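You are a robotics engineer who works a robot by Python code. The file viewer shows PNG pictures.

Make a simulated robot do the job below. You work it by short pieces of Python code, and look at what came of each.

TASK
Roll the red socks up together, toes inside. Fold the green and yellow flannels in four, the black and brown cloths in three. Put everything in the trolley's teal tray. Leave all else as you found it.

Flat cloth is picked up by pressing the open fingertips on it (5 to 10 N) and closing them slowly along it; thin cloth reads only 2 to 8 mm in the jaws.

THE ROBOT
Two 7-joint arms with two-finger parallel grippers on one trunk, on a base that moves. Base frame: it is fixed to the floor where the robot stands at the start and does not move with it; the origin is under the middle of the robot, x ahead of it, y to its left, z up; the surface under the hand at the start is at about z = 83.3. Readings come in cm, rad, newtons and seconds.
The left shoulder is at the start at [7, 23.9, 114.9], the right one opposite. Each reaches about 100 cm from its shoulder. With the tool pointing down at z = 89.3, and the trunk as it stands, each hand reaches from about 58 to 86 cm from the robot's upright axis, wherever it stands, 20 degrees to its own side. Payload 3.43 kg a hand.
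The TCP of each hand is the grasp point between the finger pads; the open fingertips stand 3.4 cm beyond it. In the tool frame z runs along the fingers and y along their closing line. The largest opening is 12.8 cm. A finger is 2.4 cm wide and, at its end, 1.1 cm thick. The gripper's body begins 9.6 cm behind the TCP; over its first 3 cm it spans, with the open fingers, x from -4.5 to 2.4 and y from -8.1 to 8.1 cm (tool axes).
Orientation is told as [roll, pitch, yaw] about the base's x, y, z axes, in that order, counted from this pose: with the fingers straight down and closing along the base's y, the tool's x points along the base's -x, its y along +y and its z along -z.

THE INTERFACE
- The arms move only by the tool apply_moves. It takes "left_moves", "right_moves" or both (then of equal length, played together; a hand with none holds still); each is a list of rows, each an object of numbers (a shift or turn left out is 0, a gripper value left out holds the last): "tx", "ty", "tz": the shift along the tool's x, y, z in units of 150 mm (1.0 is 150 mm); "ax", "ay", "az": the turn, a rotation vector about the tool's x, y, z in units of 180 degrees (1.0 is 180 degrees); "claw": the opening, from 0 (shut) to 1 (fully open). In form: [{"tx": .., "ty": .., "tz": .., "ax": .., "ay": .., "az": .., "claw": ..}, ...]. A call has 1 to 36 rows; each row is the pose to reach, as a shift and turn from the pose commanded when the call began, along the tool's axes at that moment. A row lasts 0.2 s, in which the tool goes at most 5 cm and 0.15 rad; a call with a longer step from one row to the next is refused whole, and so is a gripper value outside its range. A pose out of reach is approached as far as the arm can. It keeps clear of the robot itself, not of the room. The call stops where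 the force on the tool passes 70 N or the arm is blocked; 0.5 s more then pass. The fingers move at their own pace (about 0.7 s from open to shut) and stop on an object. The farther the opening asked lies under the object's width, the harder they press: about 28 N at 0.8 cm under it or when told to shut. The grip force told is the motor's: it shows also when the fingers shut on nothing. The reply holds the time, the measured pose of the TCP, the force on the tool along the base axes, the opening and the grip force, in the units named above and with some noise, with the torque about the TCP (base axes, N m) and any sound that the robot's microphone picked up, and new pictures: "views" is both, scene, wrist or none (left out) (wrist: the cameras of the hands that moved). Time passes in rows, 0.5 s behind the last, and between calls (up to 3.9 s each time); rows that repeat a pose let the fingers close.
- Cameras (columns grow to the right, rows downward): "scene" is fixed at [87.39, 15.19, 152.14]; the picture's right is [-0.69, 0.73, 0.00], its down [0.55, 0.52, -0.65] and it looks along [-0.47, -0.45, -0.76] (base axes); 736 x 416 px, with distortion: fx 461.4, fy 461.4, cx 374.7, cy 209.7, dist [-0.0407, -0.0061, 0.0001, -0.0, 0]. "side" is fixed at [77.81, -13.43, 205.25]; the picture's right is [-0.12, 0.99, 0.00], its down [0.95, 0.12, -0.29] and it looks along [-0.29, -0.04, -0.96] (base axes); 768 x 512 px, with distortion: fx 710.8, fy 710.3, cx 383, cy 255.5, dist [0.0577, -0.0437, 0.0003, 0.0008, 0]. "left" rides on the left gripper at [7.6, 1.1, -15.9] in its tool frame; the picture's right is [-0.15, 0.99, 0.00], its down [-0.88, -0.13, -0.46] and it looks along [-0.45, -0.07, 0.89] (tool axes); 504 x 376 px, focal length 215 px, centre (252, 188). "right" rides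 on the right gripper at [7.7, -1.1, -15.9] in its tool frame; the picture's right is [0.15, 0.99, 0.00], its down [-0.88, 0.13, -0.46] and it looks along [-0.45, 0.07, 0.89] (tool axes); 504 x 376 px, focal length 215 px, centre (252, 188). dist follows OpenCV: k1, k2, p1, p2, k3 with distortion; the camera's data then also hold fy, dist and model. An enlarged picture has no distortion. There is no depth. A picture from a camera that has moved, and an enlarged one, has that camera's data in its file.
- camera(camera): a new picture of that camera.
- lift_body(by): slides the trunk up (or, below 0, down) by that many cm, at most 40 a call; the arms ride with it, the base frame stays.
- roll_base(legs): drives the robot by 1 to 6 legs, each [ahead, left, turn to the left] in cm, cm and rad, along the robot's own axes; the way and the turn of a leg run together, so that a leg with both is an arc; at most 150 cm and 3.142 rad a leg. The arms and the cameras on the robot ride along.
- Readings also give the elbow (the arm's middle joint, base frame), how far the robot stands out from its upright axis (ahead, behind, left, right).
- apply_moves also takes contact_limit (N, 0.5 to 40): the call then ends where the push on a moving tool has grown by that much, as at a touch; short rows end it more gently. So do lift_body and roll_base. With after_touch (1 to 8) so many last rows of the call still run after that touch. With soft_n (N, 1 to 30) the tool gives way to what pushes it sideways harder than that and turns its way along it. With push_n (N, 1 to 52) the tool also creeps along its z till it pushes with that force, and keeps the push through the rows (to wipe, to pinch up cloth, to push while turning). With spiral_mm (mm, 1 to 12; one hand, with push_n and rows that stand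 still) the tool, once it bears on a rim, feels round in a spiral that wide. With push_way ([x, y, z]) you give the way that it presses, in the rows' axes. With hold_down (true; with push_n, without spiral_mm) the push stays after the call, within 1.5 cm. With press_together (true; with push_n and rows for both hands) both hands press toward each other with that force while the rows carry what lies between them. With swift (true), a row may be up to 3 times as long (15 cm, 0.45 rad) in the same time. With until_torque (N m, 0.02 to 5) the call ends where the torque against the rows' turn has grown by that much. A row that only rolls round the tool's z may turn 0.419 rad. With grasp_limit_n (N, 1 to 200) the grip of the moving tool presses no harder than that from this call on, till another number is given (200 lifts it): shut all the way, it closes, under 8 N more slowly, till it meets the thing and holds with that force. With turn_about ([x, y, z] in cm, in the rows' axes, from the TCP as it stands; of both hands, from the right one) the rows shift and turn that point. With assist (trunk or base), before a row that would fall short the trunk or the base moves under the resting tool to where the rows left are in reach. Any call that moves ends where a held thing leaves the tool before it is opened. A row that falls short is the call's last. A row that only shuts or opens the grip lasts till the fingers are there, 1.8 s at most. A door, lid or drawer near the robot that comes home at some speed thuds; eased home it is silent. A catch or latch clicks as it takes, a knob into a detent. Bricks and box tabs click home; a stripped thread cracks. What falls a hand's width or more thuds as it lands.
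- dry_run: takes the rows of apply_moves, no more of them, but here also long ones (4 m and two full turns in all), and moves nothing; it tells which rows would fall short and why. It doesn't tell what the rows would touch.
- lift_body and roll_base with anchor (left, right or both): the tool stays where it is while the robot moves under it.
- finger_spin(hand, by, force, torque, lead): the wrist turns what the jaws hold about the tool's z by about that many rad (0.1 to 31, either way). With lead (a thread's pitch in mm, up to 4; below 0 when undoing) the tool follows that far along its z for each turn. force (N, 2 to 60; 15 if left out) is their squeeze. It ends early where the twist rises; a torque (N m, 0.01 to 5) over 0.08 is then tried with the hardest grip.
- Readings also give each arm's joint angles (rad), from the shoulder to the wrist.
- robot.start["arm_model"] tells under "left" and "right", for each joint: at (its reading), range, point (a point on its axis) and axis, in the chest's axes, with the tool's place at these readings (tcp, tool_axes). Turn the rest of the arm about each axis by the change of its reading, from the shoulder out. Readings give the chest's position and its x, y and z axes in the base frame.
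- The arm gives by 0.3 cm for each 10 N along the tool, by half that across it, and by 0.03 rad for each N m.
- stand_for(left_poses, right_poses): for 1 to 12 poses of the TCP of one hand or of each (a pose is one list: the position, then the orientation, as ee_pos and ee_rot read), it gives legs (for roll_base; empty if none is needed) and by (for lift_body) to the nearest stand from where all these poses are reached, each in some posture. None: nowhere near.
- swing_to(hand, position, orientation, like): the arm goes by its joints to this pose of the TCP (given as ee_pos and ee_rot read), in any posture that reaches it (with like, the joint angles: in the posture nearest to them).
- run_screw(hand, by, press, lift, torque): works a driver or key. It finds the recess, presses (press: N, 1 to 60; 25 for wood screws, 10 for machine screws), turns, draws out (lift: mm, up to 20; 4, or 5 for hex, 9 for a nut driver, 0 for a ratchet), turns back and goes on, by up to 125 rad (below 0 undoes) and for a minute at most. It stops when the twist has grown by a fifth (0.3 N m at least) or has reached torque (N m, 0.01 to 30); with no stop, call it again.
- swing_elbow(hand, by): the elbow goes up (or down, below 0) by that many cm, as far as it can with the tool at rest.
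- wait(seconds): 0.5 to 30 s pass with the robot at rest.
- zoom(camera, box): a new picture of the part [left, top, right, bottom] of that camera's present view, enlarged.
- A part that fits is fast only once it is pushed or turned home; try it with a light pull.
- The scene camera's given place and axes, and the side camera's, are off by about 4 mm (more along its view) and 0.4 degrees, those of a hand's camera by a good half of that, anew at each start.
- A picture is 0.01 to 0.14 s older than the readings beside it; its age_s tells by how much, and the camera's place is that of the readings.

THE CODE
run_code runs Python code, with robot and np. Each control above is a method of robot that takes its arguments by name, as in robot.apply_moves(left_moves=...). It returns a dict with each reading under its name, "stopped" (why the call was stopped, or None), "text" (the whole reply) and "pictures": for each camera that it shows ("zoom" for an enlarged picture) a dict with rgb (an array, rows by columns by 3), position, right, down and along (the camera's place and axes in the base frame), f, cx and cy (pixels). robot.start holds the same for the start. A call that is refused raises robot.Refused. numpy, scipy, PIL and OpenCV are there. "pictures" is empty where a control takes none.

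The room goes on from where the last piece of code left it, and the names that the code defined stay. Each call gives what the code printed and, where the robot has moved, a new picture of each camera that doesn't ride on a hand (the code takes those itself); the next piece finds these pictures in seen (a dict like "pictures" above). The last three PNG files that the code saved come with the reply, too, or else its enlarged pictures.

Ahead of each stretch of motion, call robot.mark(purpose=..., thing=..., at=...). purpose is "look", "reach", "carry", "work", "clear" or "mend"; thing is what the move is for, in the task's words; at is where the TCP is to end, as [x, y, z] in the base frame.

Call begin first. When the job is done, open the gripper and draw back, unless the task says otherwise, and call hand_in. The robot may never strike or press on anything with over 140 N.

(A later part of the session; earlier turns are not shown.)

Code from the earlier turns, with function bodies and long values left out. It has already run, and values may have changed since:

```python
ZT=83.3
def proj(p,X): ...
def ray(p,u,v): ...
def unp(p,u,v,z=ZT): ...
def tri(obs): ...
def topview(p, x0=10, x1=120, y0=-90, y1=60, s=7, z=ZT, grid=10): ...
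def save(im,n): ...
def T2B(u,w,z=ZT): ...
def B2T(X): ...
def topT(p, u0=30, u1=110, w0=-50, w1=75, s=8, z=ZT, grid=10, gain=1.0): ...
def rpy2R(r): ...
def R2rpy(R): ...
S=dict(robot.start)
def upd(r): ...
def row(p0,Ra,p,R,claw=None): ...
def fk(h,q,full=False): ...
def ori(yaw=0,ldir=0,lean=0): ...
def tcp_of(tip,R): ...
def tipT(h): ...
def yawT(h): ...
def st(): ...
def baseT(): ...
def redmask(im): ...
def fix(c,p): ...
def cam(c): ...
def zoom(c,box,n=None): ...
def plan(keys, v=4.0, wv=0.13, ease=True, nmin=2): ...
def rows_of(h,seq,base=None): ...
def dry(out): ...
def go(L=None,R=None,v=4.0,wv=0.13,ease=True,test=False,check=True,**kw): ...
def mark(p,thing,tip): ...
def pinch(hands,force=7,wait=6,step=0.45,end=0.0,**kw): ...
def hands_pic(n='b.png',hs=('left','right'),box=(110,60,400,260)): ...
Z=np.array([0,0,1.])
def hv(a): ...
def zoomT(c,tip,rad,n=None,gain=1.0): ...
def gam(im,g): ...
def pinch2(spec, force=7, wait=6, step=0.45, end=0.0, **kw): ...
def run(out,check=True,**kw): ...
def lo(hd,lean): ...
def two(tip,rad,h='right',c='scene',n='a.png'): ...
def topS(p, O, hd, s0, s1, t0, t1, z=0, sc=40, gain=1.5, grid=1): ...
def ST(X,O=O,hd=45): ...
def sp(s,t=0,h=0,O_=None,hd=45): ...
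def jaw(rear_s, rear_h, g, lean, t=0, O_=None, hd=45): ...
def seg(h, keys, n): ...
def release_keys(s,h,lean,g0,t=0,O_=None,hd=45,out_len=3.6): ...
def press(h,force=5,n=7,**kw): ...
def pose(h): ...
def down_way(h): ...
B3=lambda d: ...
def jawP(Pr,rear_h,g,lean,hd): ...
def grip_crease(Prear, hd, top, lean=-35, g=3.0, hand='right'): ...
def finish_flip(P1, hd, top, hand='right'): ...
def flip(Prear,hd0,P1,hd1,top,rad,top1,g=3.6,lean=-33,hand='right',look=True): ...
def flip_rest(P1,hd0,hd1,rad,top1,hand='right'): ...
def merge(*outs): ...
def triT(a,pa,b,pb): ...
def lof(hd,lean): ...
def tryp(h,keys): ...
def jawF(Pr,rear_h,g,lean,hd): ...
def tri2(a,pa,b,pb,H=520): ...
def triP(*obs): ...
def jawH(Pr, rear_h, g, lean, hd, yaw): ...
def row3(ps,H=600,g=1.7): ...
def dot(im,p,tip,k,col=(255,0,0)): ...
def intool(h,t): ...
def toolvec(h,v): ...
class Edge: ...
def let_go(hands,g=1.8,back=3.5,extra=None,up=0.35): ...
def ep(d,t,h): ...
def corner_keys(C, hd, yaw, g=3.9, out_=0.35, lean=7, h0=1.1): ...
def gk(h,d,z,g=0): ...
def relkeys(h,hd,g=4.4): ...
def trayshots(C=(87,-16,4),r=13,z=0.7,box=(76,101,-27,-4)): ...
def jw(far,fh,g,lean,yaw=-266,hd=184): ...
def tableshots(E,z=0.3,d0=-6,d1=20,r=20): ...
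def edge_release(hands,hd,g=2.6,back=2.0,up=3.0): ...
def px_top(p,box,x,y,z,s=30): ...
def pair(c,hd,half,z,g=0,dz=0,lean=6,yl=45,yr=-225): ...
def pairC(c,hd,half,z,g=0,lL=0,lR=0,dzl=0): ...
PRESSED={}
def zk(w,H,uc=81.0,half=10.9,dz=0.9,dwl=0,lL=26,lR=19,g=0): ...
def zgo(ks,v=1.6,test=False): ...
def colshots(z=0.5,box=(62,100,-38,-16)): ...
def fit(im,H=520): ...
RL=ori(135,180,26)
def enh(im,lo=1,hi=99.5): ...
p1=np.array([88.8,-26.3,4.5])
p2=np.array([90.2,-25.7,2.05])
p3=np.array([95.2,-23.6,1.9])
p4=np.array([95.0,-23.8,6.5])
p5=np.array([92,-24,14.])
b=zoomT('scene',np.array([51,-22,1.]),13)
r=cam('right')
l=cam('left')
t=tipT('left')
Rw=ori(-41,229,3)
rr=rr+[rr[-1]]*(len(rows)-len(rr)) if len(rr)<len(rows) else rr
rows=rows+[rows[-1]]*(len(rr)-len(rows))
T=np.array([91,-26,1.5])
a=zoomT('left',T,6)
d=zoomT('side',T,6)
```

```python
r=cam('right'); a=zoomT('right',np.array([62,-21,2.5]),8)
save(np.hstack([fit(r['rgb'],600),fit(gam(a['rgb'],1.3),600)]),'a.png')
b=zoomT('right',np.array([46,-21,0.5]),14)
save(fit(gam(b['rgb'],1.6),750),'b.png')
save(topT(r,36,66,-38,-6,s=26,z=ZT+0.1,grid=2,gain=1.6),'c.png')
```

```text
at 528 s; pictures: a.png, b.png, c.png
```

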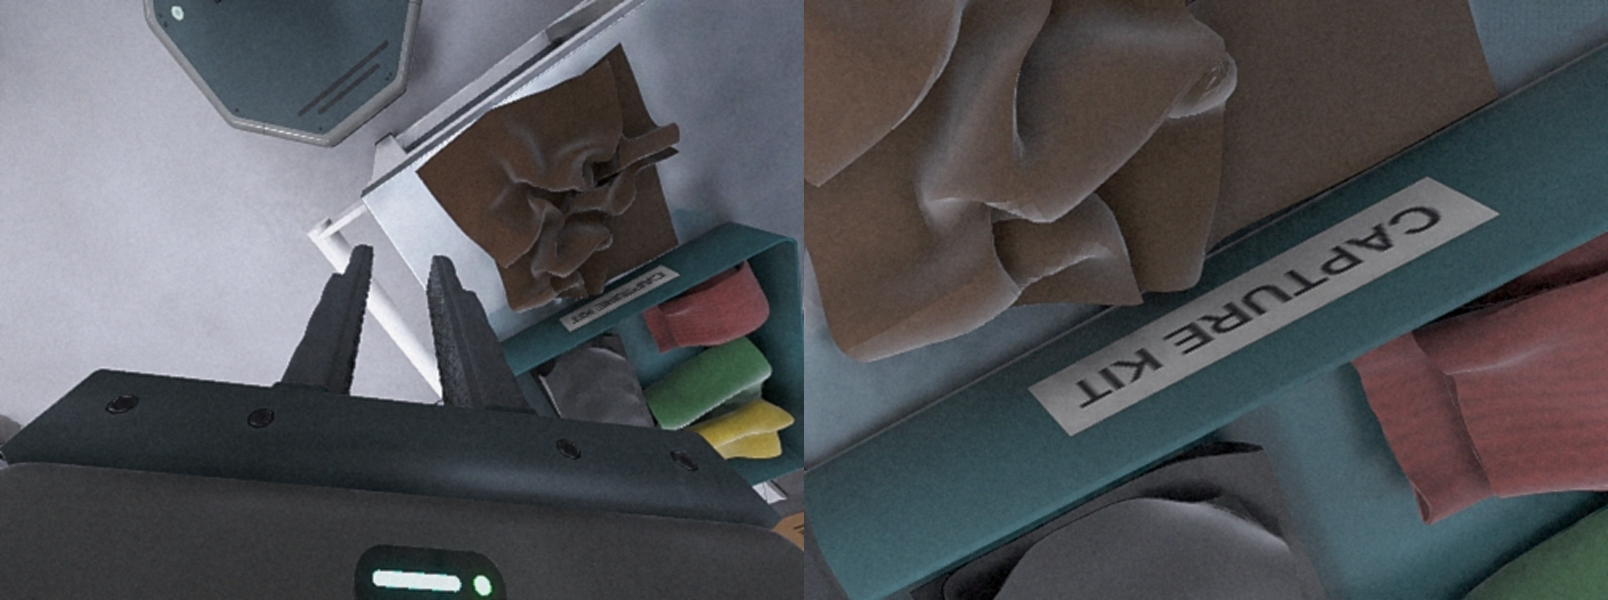

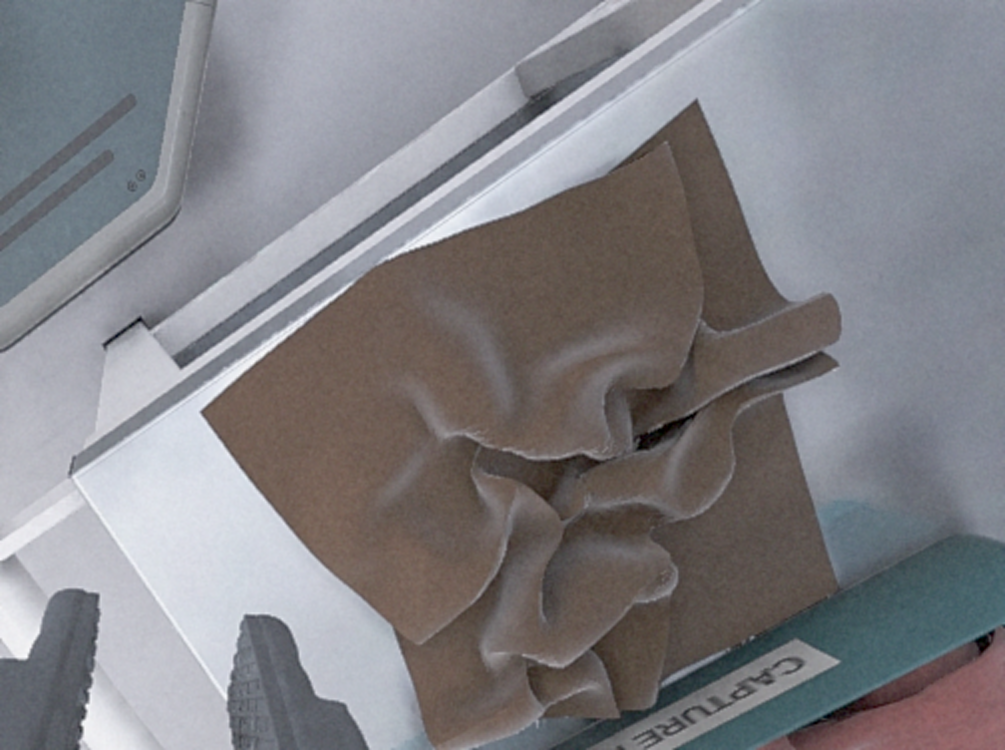

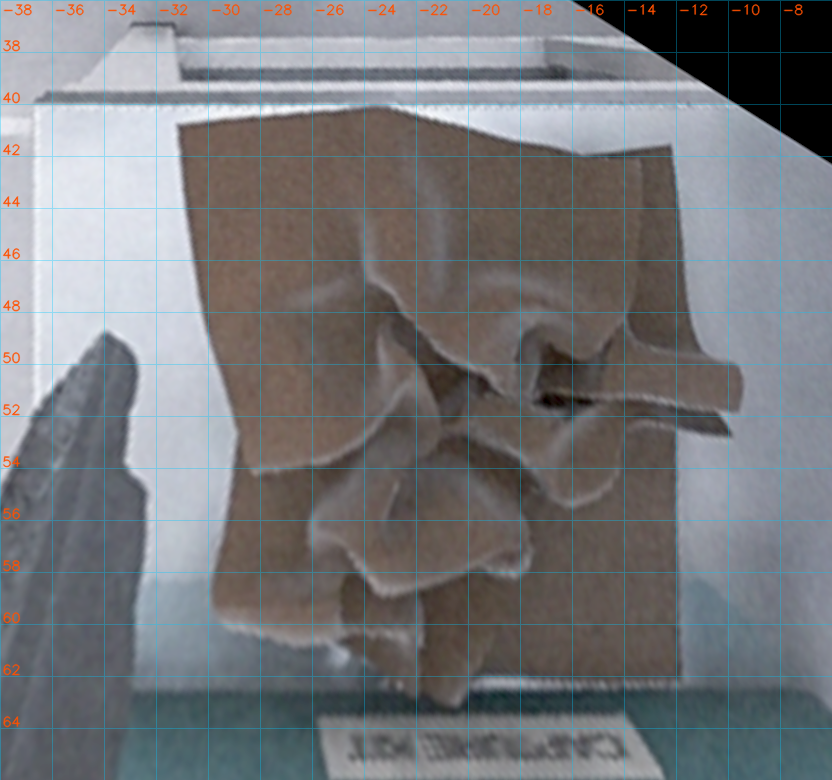

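```python
Bc=np.array([40.75,-31.05]); dB=54
kR=corner_keys(Bc,dB,dB-90,g=3.3,out_=0.25,lean=3,h0=0.7)
kL=[(np.array([45,-5,12.]),ori(227,137,3),3.3)]
mark('reach','brown cloth',kR[-1][0])
go(L=kL,R=kR,test=True)
go(L=kL,R=kR)
st()
a=zoomT('right',np.array([41.5,-30,0.5]),5); b=zoomT('scene',np.array([41.5,-30,0.5]),5)
save(np.hstack([fit(gam(a['rgb'],1.5),560),fit(gam(b['rgb'],1.5),560)]),'a.png')
```

```text
Traceback (most recent call last):
  File "code177", line 5, in <module>
    go(L=kL,R=kR,test=True)
    ~~^^^^^^^^^^^^^^^^^^^^^
  File "code9", line 76, in go
    out=plan(keys,v,wv,ease)
  File "code9", line 43, in plan
    RR=Slerp(kn,Rot.from_matrix(np.array(Rs)))(ts).as_matrix(); cc=np.interp(ts,kn,cs)
       ~~~~~^^^^^^^^^^^^^^^^^^^^^^^^^^^^^^^^^^
ValueError: Expected number of rotations to be equal to number of timestamps given, got 3 rotations and 2 timestamps.
at 528 s; pictures: none, as the robot has not moved
```

```python
kR=corner_keys(Bc,dB,dB-90,g=3.3,out_=0.25,lean=3,h0=0.7)
oL=plan({'left':[(np.array([45,-5,12.]),ori(227,137,3),3.3)]})['left']
oR=plan({'right':kR},v=1.5)['right']
print(len(oL),len(oR))
def pad(o):
    n=max(len(v) for v in o.values()); return {h:v+[v[-1]]*(n-len(v)) for h,v in o.items()}
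o=pad({'left':oL,'right':oR})
print(dry(o))
mark('reach','brown cloth',kR[-1][0])
run(o)
st()
a=zoomT('right',np.array([41.5,-30,0.5]),5); b=zoomT('scene',np.array([41.5,-30,0.5]),5)
save(np.hstack([fit(gam(a['rgb'],1.5),560),fit(gam(b['rgb'],1.5),560)]),'a.png')
```

```text
15 12
every row is in reach
left tip [45.06 -4.87 12.06] yaw -133 w 3.38 g 0.1 F [0.0, -0.2, 0.0] q [ 1.72  1.08 -2.16  2.46 -1.93  1.19  2.24]
right tip [ 41.51 -29.85   0.72] yaw -36 w 3.24 g 0.0 F [-0.3, 0.1, 0.3] q [ 1.51  0.   -2.22  2.12 -2.06  1.05 -0.23]
at 533 s; pictures: scene, side, a.png
```

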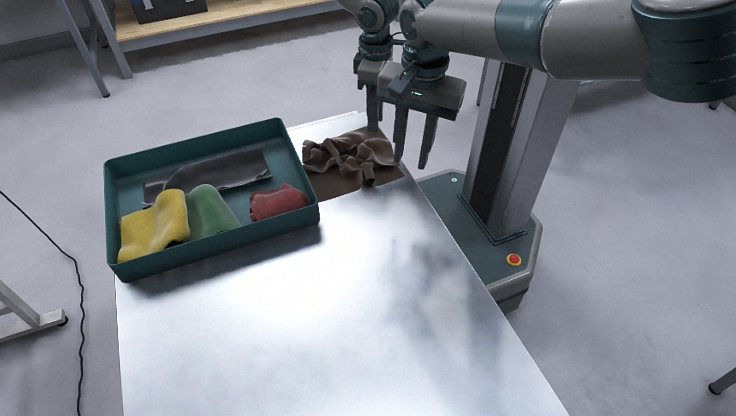

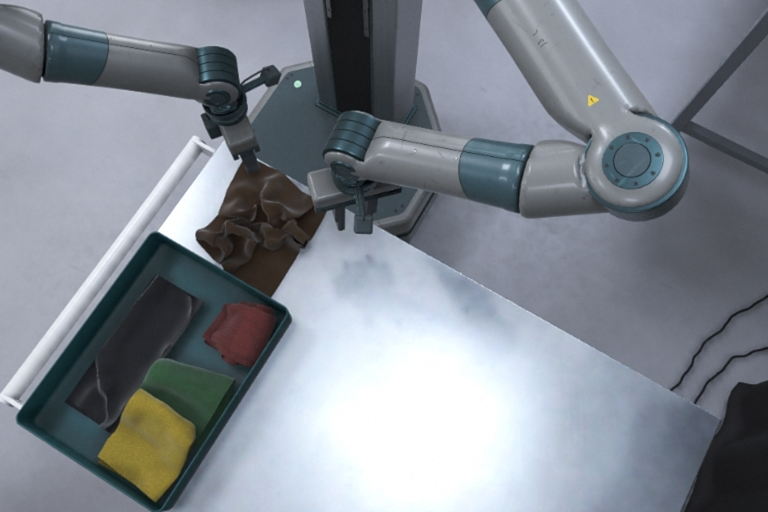

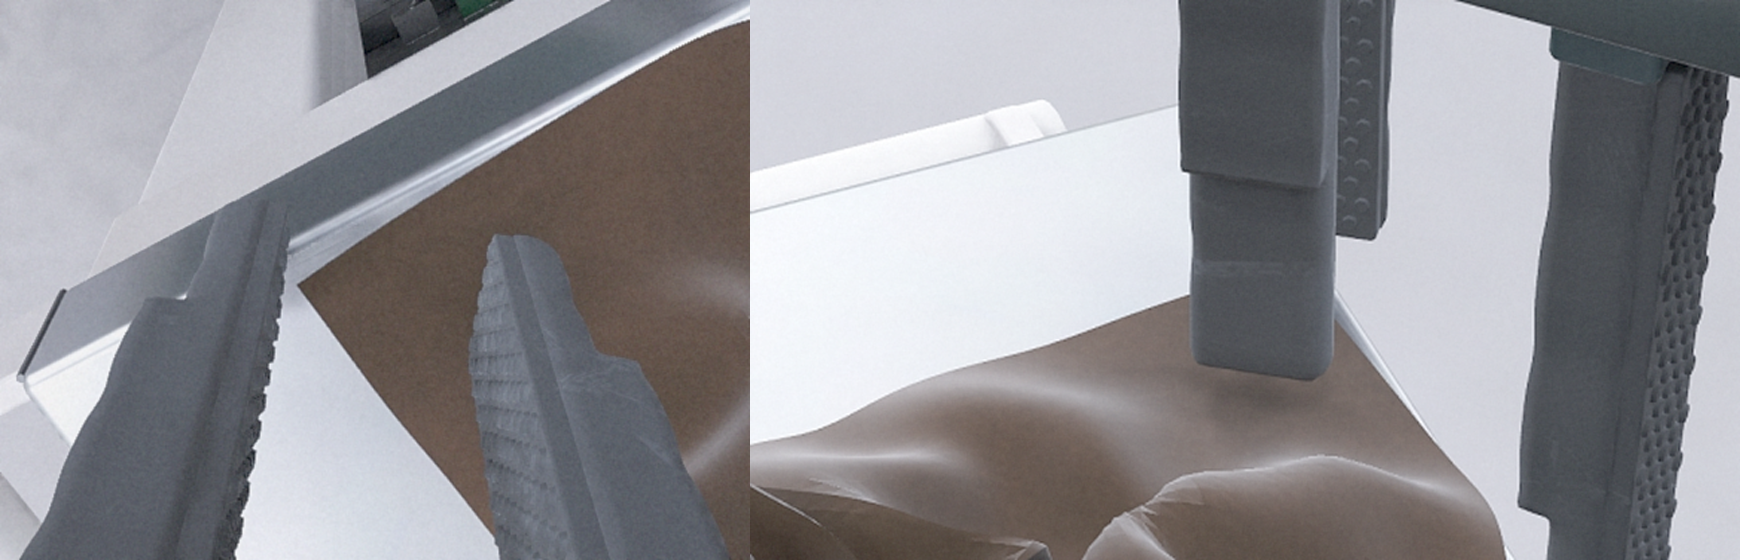

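```python
mark('reach','brown cloth',np.array([42.4,-28.6,0.1]))
pinch2({'right':1.55*hv(dB)},force=7,wait=4,step=0.4)
st(); print(PRESSED)
a=zoomT('right',np.array([42,-29,0.5]),5); b=zoomT('scene',np.array([42,-29,0.5]),5)
save(np.hstack([fit(gam(a['rgb'],1.5),560),fit(gam(b['rgb'],1.5),560)]),'a.png')
```

```text
left tip [45.   -4.91 12.03] yaw -133 w 3.38 g 0.1 F [0.0, 0.0, 0.5] q [ 1.72  1.07 -2.16  2.46 -1.94  1.19  2.24]
right tip [ 42.32 -28.57   0.12] yaw -36 w 0.19 g 25.9 F [-1.4, -1.1, 6.3] q [ 1.5  -0.02 -2.22  2.06 -2.04  1.04 -0.26]
{}
at 536 s; pictures: scene, side, a.png
```

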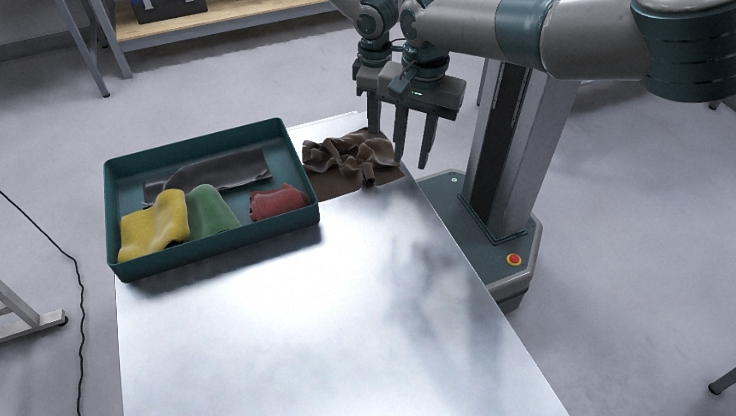

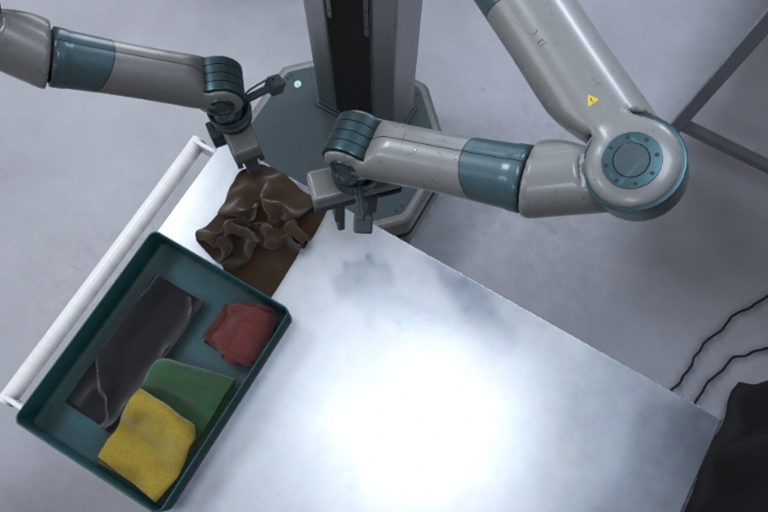

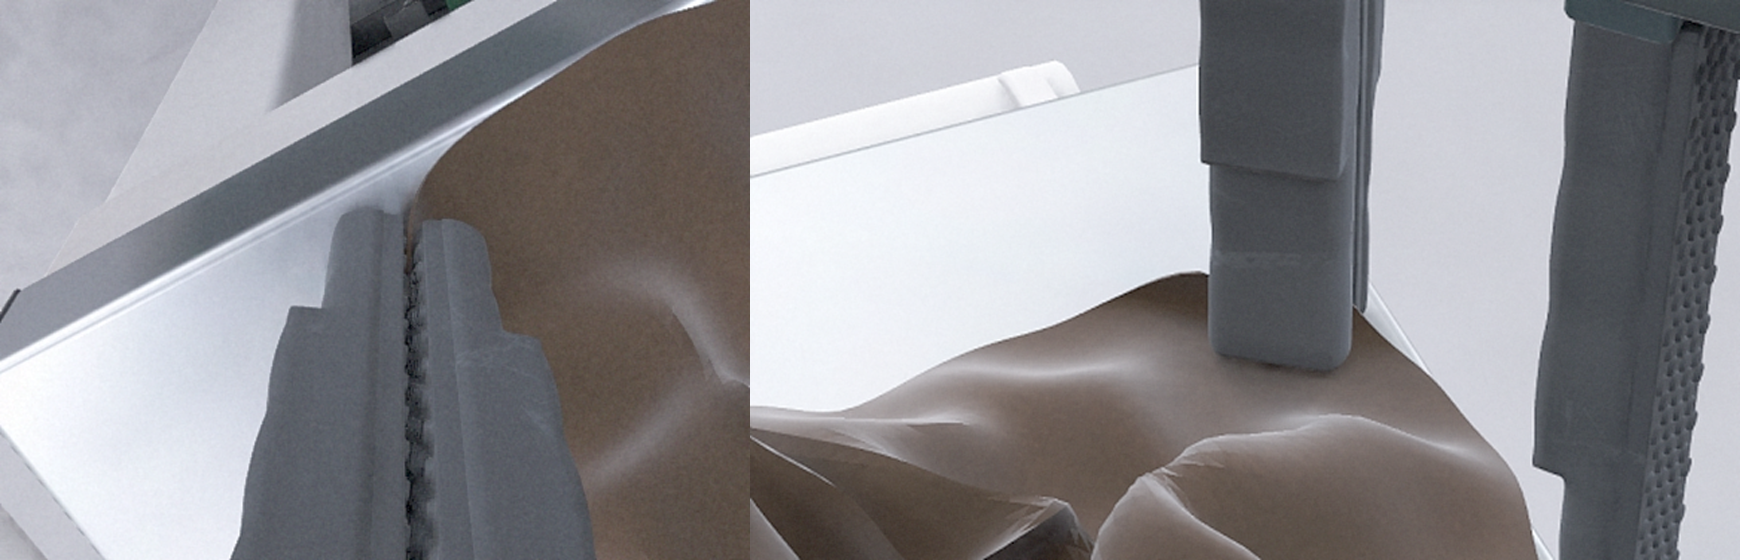

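```python
PRESSED['right']=6.3
Rr=pose('right')[1]
mark('work','brown cloth',np.array([42.5,-35,3.]))
o=plan({'right':[(np.array([42.3,-29.5,1.8]),Rr,0),(np.array([42.5,-35,3.]),Rr,0)]},v=1.2)
PRESSED.clear() if False else None
run(o); PRESSED.clear()
st()
l=cam('left'); s_=zoomT('side',np.array([50,-22,0.5]),18)
save(np.hstack([topT(s_,36,66,-40,-6,s=24,z=ZT+0.1,grid=2,gain=1.6),topT(l,36,66,-40,-6,s=24,z=ZT+0.1,grid=2,gain=1.6)]),'a.png')
```

```text
left tip [45.02 -4.91 12.02] yaw -133 w 3.38 g 0.0 F [-0.2, -0.1, 0.1] q [ 1.71  1.08 -2.16  2.46 -1.94  1.19  2.24]
right tip [ 42.61 -35.01   2.95] yaw -36 w 0.19 g 25.8 F [0.1, 0.3, 0.0] q [ 1.57  0.13 -2.24  2.22 -2.08  1.04 -0.26]
at 539 s; pictures: scene, side, a.png
```

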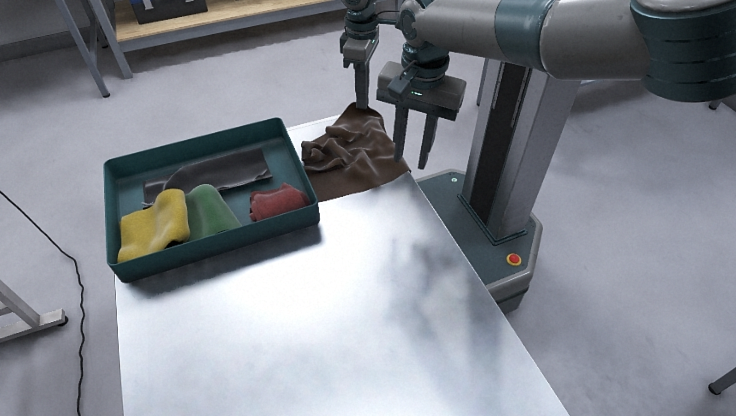

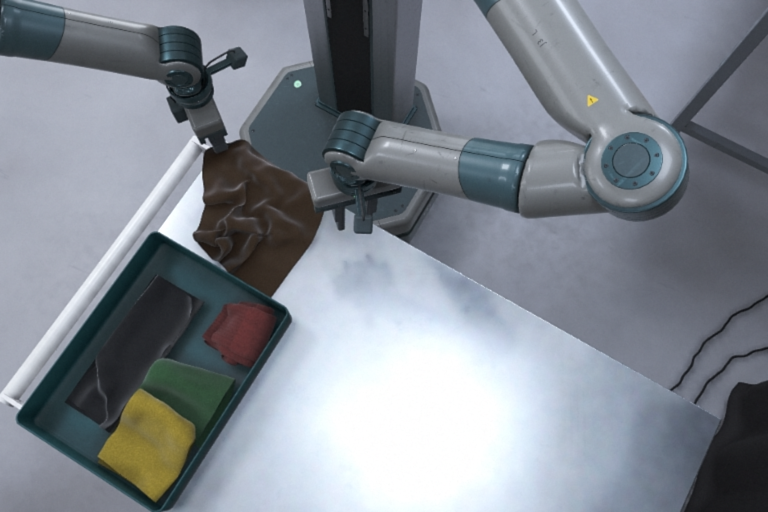

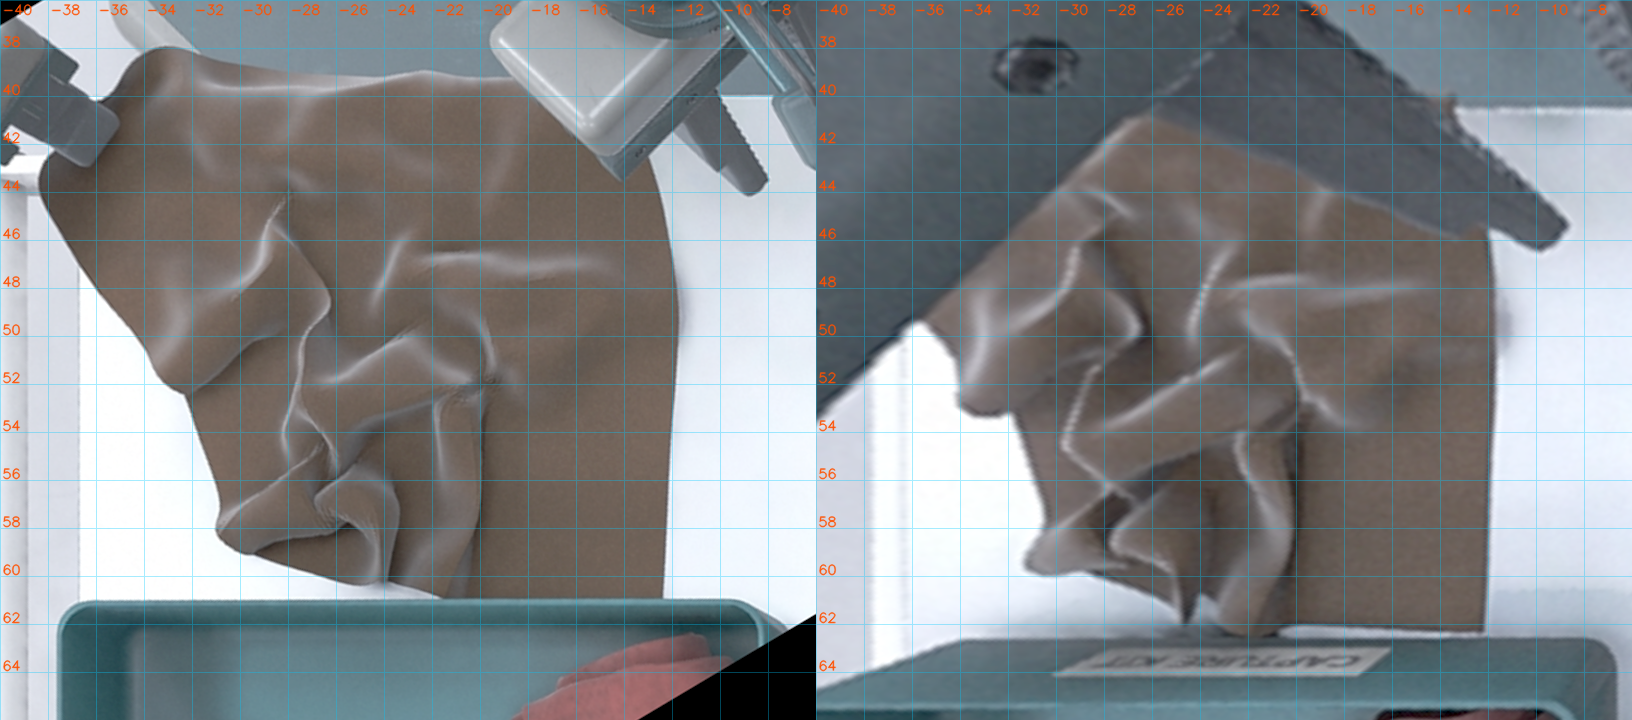

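```python
T=np.array([40,-16,-1.])
a=zoomT('scene',T,9); r=cam('right'); l=cam('left'); c=zoomT('right',T,9); e=zoomT('left',T,7)
save(np.hstack([fit(gam(a['rgb'],1.4),500),fit(gam(c['rgb'],1.4),500)]),'a.png')
save(np.hstack([fit(l['rgb'],560),fit(gam(e['rgb'],1.4),560)]),'b.png'); save(fit(gam(r['rgb'],1.3),700),'c.png')
```

```text
at 539 s; pictures: a.png, b.png, c.png
```

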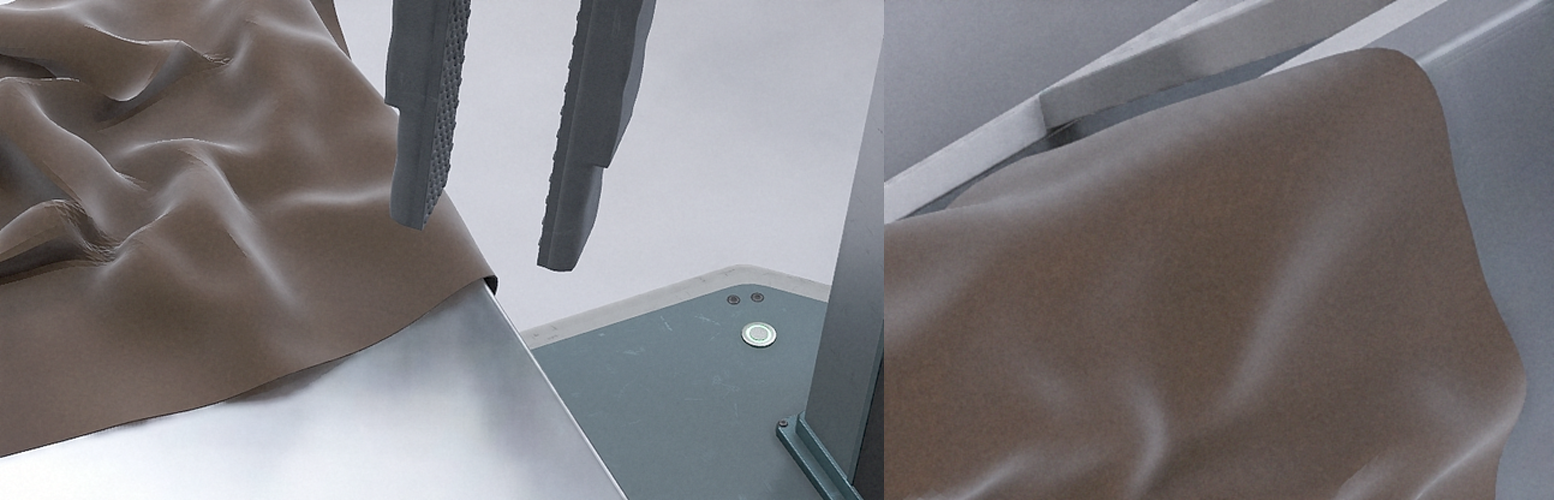

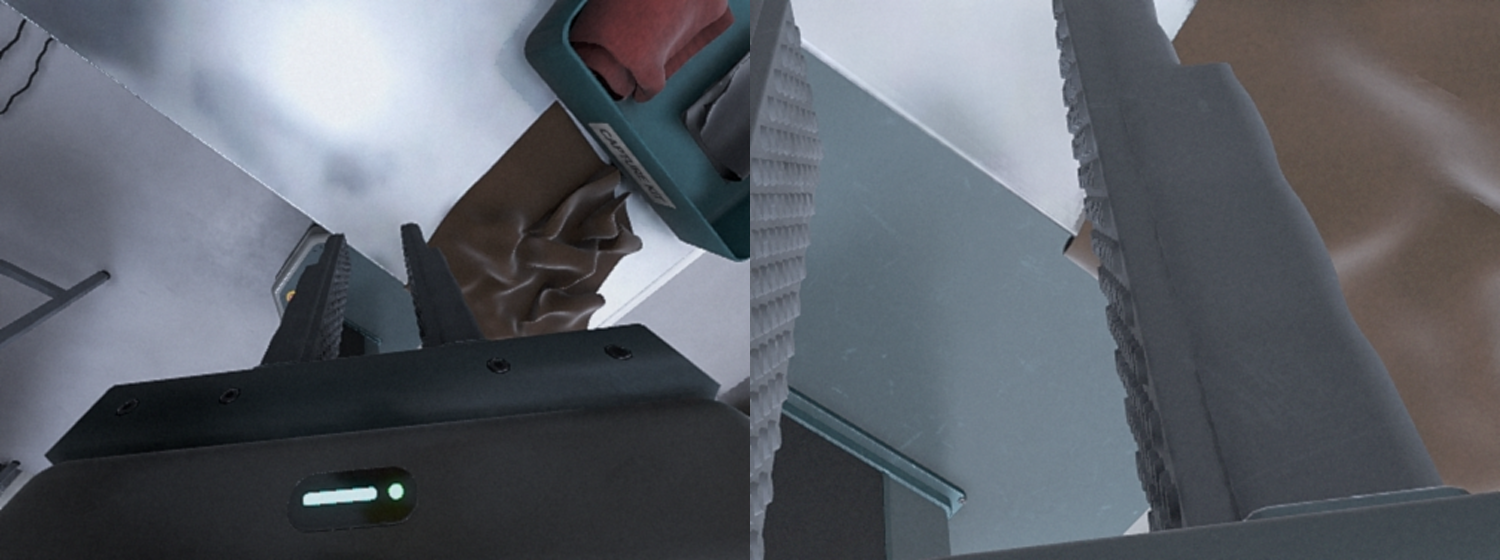

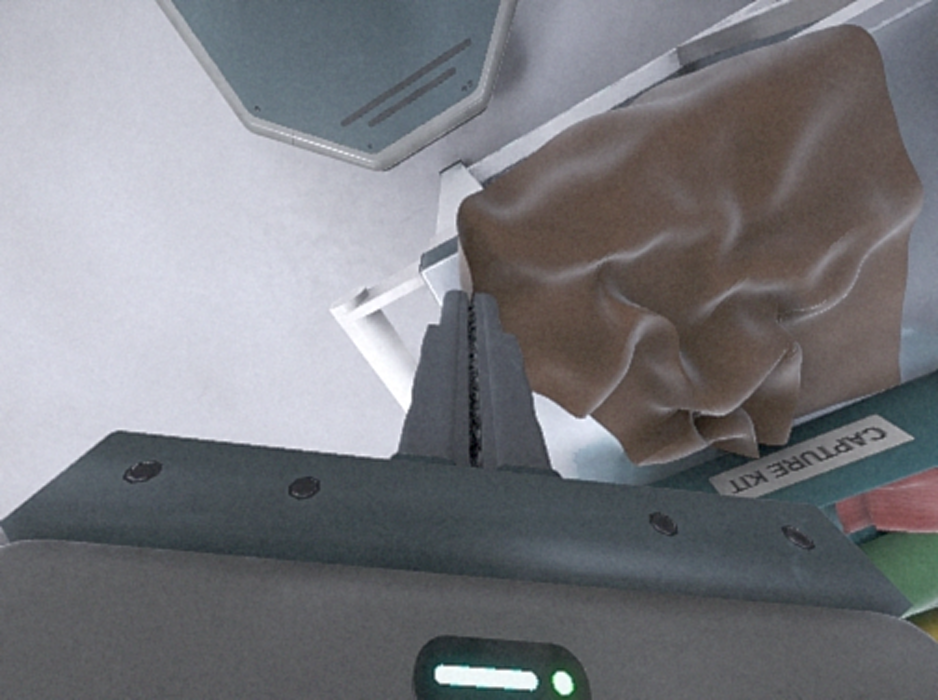

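```python
R0=ori(227,137,0)
P0=np.array([44.2,-16.3,0.02])
mark('mend','brown cloth',P0)
o=plan({'left':[(P0+np.array([0,1.0,4]),R0,3.3),(P0+0.8*Z,R0,3.3)]},v=3.0)
o['left']+= [(tcp_of(P0+0.35*Z,R0),R0,3.3),(tcp_of(P0,R0),R0,3.3)]
print(len(o['left']),dry(o))
```

```text
26 left hand would fall short: row 12, 13, 14, 15, 16, 17, 18, 19, 20, 21, 22, 23, 24, 25, 26 (row 12: joint 6, 7 at its end (1 is at the shoulder); short by 0.1 cm and 0.052 rad; another posture of the arm reaches the last pose; with assist the robot looks for a place from which the rows are in reach)
at 539 s; pictures: scene, side
```

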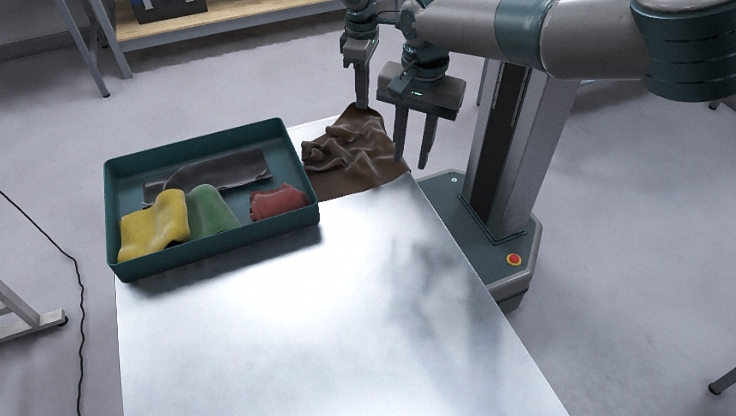

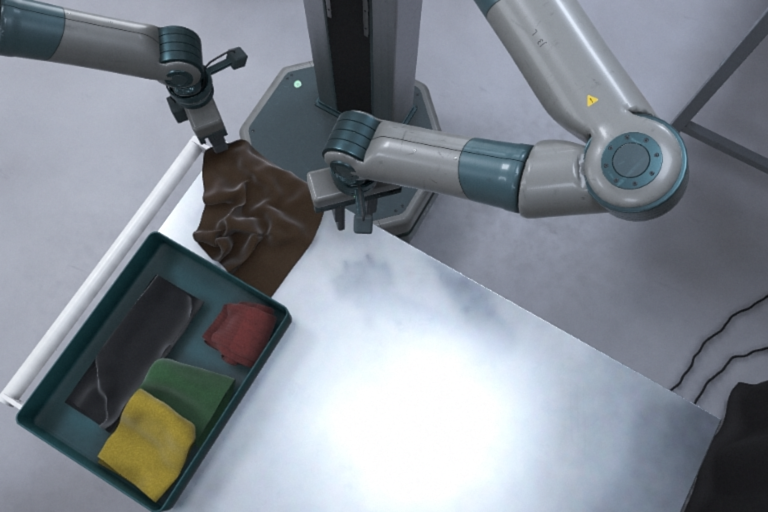

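```python
am=robot.start['arm_model']['left']
print([ (np.round(j['range'],2)) for j in am['joints']] if 'joints' in am else am.keys())
def test1(h,keys,v=3.0):
    o=plan({h:keys},v=v); return len(o[h]),dry(o)[:170]
for P,y in (((44.2,-16.3),210),((44.2,-16.3),195),((47,-16),215),((47,-16),205),((44.5,-8),227),((44.5,-8),215),((46,-5),227)):
    print(P,y,test1('left',[(np.array([P[0],P[1],0.1]),ori(y,137,0),3.3)]))
```

```text
dict_keys(['at', 'range', 'point', 'axis', 'slides', 'tcp', 'tool_axes'])
(44.2, -16.3) 210 (8, 'every row is in reach')
(44.2, -16.3) 195 (8, 'every row is in reach')
(47, -16) 215 (7, 'every row is in reach')
(47, -16) 205 (7, 'every row is in reach')
(44.5, -8) 227 (6, 'every row is in reach')
(44.5, -8) 215 (6, 'every row is in reach')
(46, -5) 227 (6, 'every row is in reach')
at 539 s; pictures: scene, side
```

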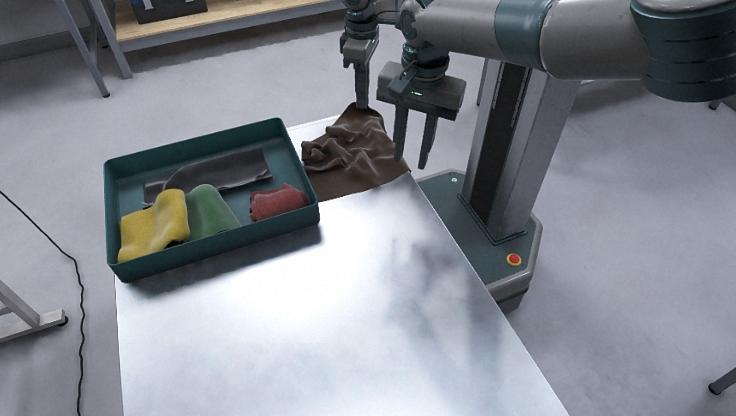

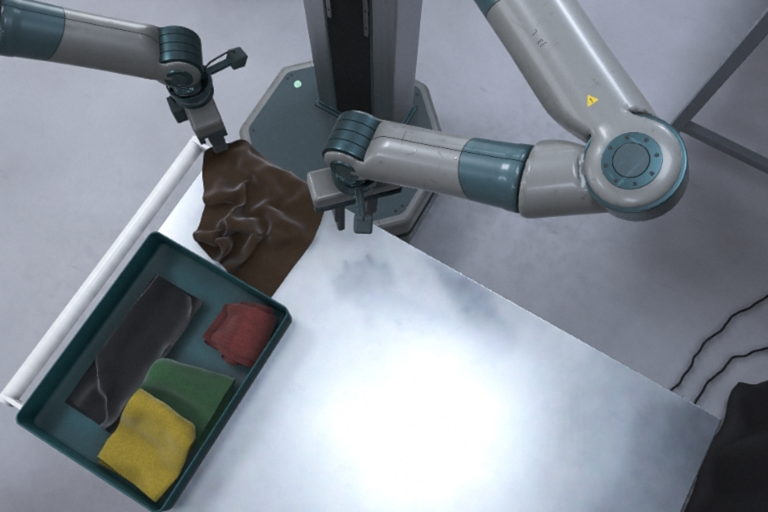

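```python
R0=ori(212,122,0)
P0=np.array([44.6,-16.6,0.03])
mark('mend','brown cloth',P0)
t=tipT('left'); Rl=pose('left')[1]
rows=seg('left',[(t,Rl,3.3),(P0+np.array([0,1.5,4.5]),R0,3.3),(P0+1.2*Z,R0,3.3),(P0,R0,3.3)],[4,2,2])
run({'left':rows}); st()
```

```text
Traceback (most recent call last):
  File "code184", line 6, in <module>
    run({'left':rows}); st()
    ~~~^^^^^^^^^^^^^^^
  File "code16", line 5, in run
    if 'fall short' in t: raise RuntimeError('DRY: '+t)
                          ^^^^^^^^^^^^^^^^^^^^^^^^^^^^^
RuntimeError: DRY: left hand would fall short: row 2, 3, 4, 5, 6, 7, 8 (row 2: joint 4, 6, 7 at its end (1 is at the shoulder); short by 1.5 cm and 0.314 rad; another posture of the arm reaches the last pose; with assist the robot looks for a place from which the rows are in reach)
at 539 s; pictures: scene, side
```

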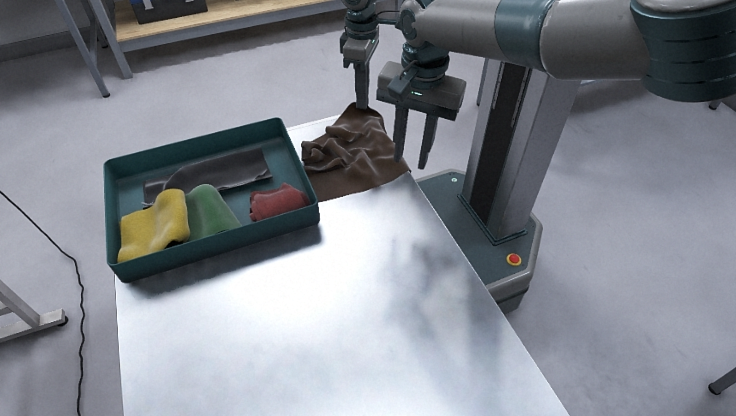

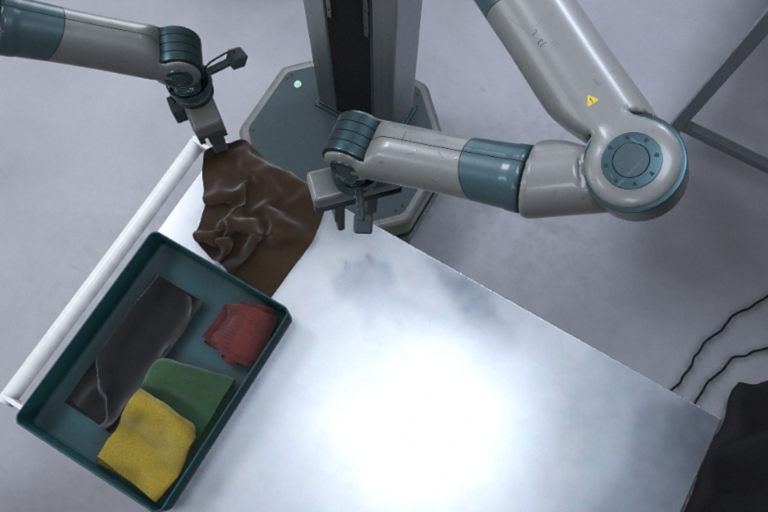

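```python
Rm=ori(219,130,1.5)
rows=seg('left',[(t,Rl,3.3),(np.array([47,-9.5,6.5]),Rm,3.3),(P0+np.array([0.8,1.2,2.8]),R0,3.3),(P0+0.9*Z,R0,3.3),(P0,R0,3.3)],[3,3,1,2])
print(dry({'left':rows}))
run({'left':rows}); st()
```

```text
left hand would fall short: row 5, 6, 7, 8, 9 (row 5: joint 6, 7 at its end (1 is at the shoulder); short by 1.8 cm and 0.716 rad; another posture of the arm reaches the last pose; with assist the robot looks for a place from which the rows are in reach)
Traceback (most recent call last):
  File "code185", line 4, in <module>
    run({'left':rows}); st()
    ~~~^^^^^^^^^^^^^^^
  File "code16", line 5, in run
    if 'fall short' in t: raise RuntimeError('DRY: '+t)
                          ^^^^^^^^^^^^^^^^^^^^^^^^^^^^^
RuntimeError: DRY: left hand would fall short: row 5, 6, 7, 8, 9 (row 5: joint 6, 7 at its end (1 is at the shoulder); short by 1.8 cm and 0.716 rad; another posture of the arm reaches the last pose; with assist the robot looks for a place from which the rows are in reach)
at 539 s; pictures: scene, side
```

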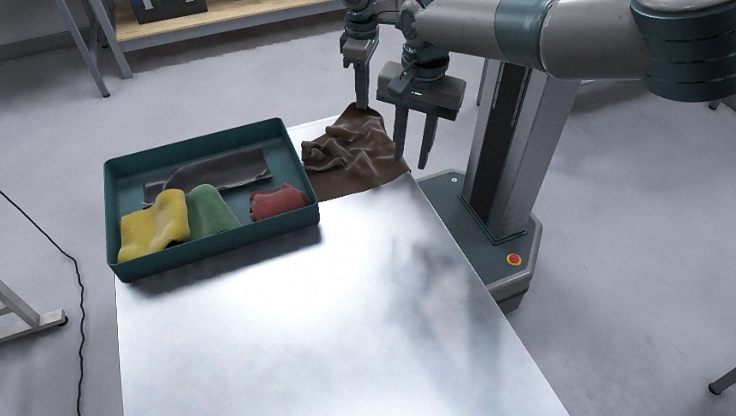

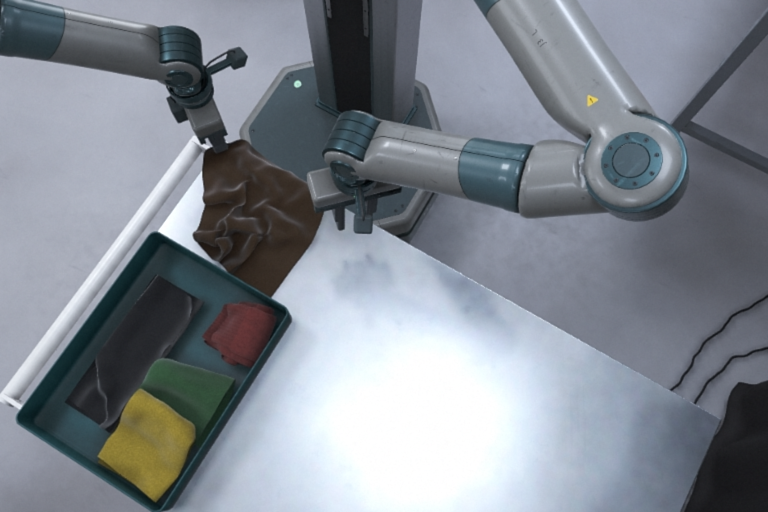

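```python
print(np.round(am['range'],2))
print([l for l in S['text'].split('\n') if 'allow' in l] if 'text' in S else S.keys())
for y in (212,205,195,180):
    Ry=ori(y,122,0)
    for P in (P0,P0+np.array([2.,0.3,0])):
        o=plan({'left':[(P+np.array([0.3,0.6,1.5]),Ry,3.3)]},v=3.0)['left']+seg('left',[(P+np.array([0.3,0.6,1.5]),Ry,3.3),(P,Ry,3.3)],[2])
        print(y,P,len(o),dry({'left':o})[:150])
```

```text
[[-1.15  2.97]
 [-0.4   2.57]
 [-2.57  2.57]
 [ 0.03  2.51]
 [-2.86  2.86]
 [-2.01  2.01]
 [-3.    3.  ]]
["right joints allow a turn about the tool's z of: [3.84, -2.967]"]
212 [ 44.6  -16.6    0.03] 9 every row is in reach
212 [ 46.6  -16.3    0.03] 9 every row is in reach
205 [ 44.6  -16.6    0.03] 9 every row is in reach
205 [ 46.6  -16.3    0.03] 9 every row is in reach
195 [ 44.6  -16.6    0.03] 9 every row is in reach
195 [ 46.6  -16.3    0.03] 9 every row is in reach
180 [ 44.6  -16.6    0.03] 10 every row is in reach
180 [ 46.6  -16.3    0.03] 10 every row is in reach
at 539 s; pictures: scene, side
```

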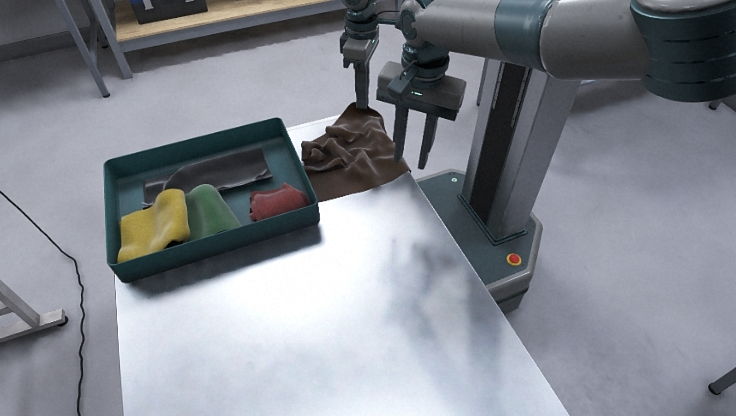

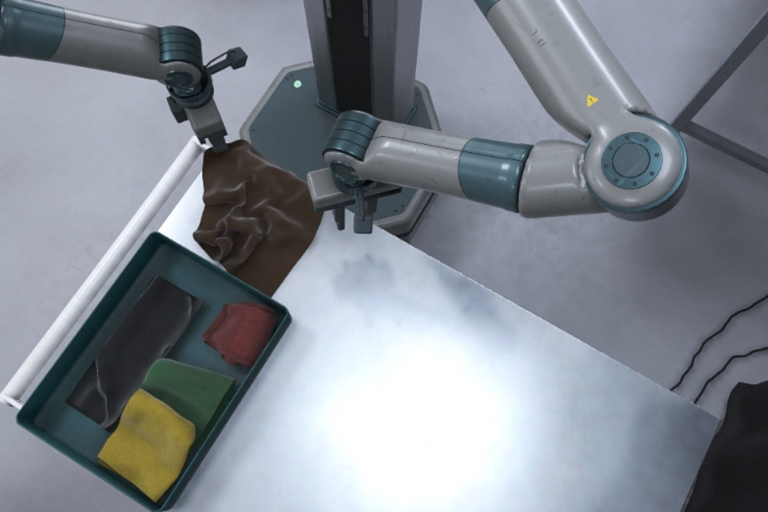

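```python
R0=ori(203,113,0); P0=np.array([45.0,-16.6,0.03]); Pa=P0+np.array([0.3,0.6,1.5])
mark('mend','brown cloth',P0)
o=plan({'left':[(Pa,R0,3.3)]},v=3.0)['left']+seg('left',[(Pa,R0,3.3),(P0,R0,3.3)],[2])
run({'left':o}); st()
```

```text
Traceback (most recent call last):
  File "code187", line 4, in <module>
    run({'left':o}); st()
    ~~~^^^^^^^^^^^^
  File "code16", line 5, in run
    if 'fall short' in t: raise RuntimeError('DRY: '+t)
                          ^^^^^^^^^^^^^^^^^^^^^^^^^^^^^
RuntimeError: DRY: left hand would fall short: row 14, 15, 16, 17, 18, 19, 20, 21, 22, 23, 24, 25 (row 14: joint 6, 7 at its end (1 is at the shoulder); short by 0.5 cm and 0.14 rad; another posture of the arm reaches the last pose; with assist the robot looks for a place from which the rows are in reach)
at 539 s; pictures: scene, side
```

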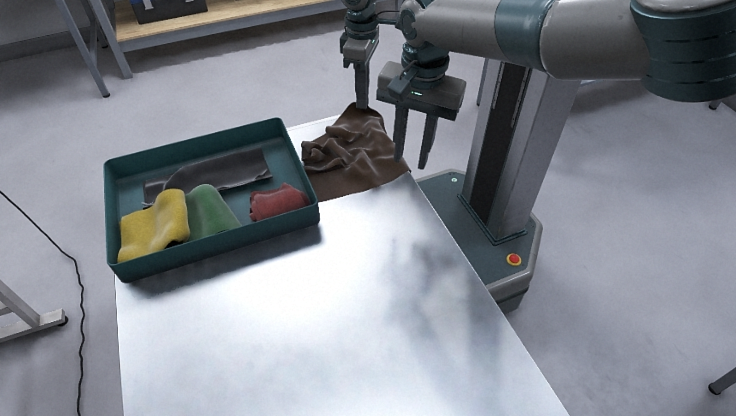

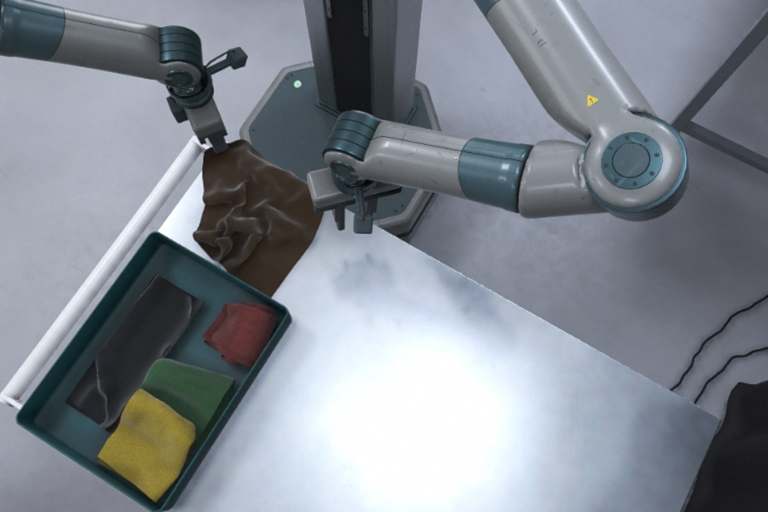

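```python
import types
used={}
for n,fn in list(globals().items()):
    if isinstance(fn,types.FunctionType) and fn.__code__.co_filename.startswith('code'):
        def names(co):
            s=set(co.co_names)
            for k in co.co_consts:
                if isinstance(k,types.CodeType): s|=names(k)
            return s
        for g in names(fn.__code__):
            if g in globals() and not isinstance(globals()[g],(types.FunctionType,types.ModuleType,type)): used.setdefault(g,[]).append(n)
for g,v in used.items(): print(g,v[:8])
```

```text
robot ['zoom', 'cam', 'dry', 'run', 'mark']
W ['T2B', 'B2T', 'topT', 'ori', 'yawT', 'pinch2', 'topS', 'B3']
U ['T2B', 'B2T', 'topT', 'ori', 'yawT', 'pinch2', 'topS', 'B3']
R0 ['rpy2R', 'R2rpy', 'ori']
T ['R2rpy', 'row', 'fk', 'plan', 'down_way', 'intool']
S ['upd', 'pose', 'st', 'baseT', 'flip', 'let_go', 'relkeys', 'edge_release']
PRESSED ['pose']
AM ['fk']
TH ['ori', 'baseT']
ZT ['tcp_of', 'tipT', 'mark', 'zoomT', 'topS', 'ST', 'triT', 'tri2']
SIDEFIX ['fix']
CL ['plan', 'run', 'pinch', 'pinch2', 'press']
Z ['pinch2', 'sp', 'B3', 'jawP', 'finish_flip', 'flip', 'flip_rest', 'jawH']
O ['sp']
k2 ['triT']
k1 ['triT']
F0 ['ep', 'tableshots']
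E ['ep']
hd ['ep', 'tableshots']
RR_ ['gk']
RL ['gk']
at 539 s; pictures: none, as the robot has not moved
```

```python
R0=np.diag([-1.,1.,-1.])
st()
Rp=ori(222,132,0); P0=np.array([44.6,-16.6,0.03]); Pa=P0+np.array([0.3,0.6,1.8])
o=plan({'left':[(Pa,Rp,3.3)]},v=3.0)['left']+seg('left',[(Pa,Rp,3.3),(P0,Rp,3.3)],[2])
print(len(o),dry({'left':o}))
```

```text
left tip [45.02 -4.91 12.02] yaw -133 w 3.38 g 0.0 F [-0.2, -0.1, 0.1] q [ 1.71  1.08 -2.16  2.46 -1.94  1.19  2.24]
right tip [ 42.61 -35.01   2.95] yaw -36 w 0.19 g 25.8 F [0.1, 0.3, 0.0] q [ 1.57  0.13 -2.24  2.22 -2.08  1.04 -0.26]
9 every row is in reach
at 539 s; pictures: scene, side
```

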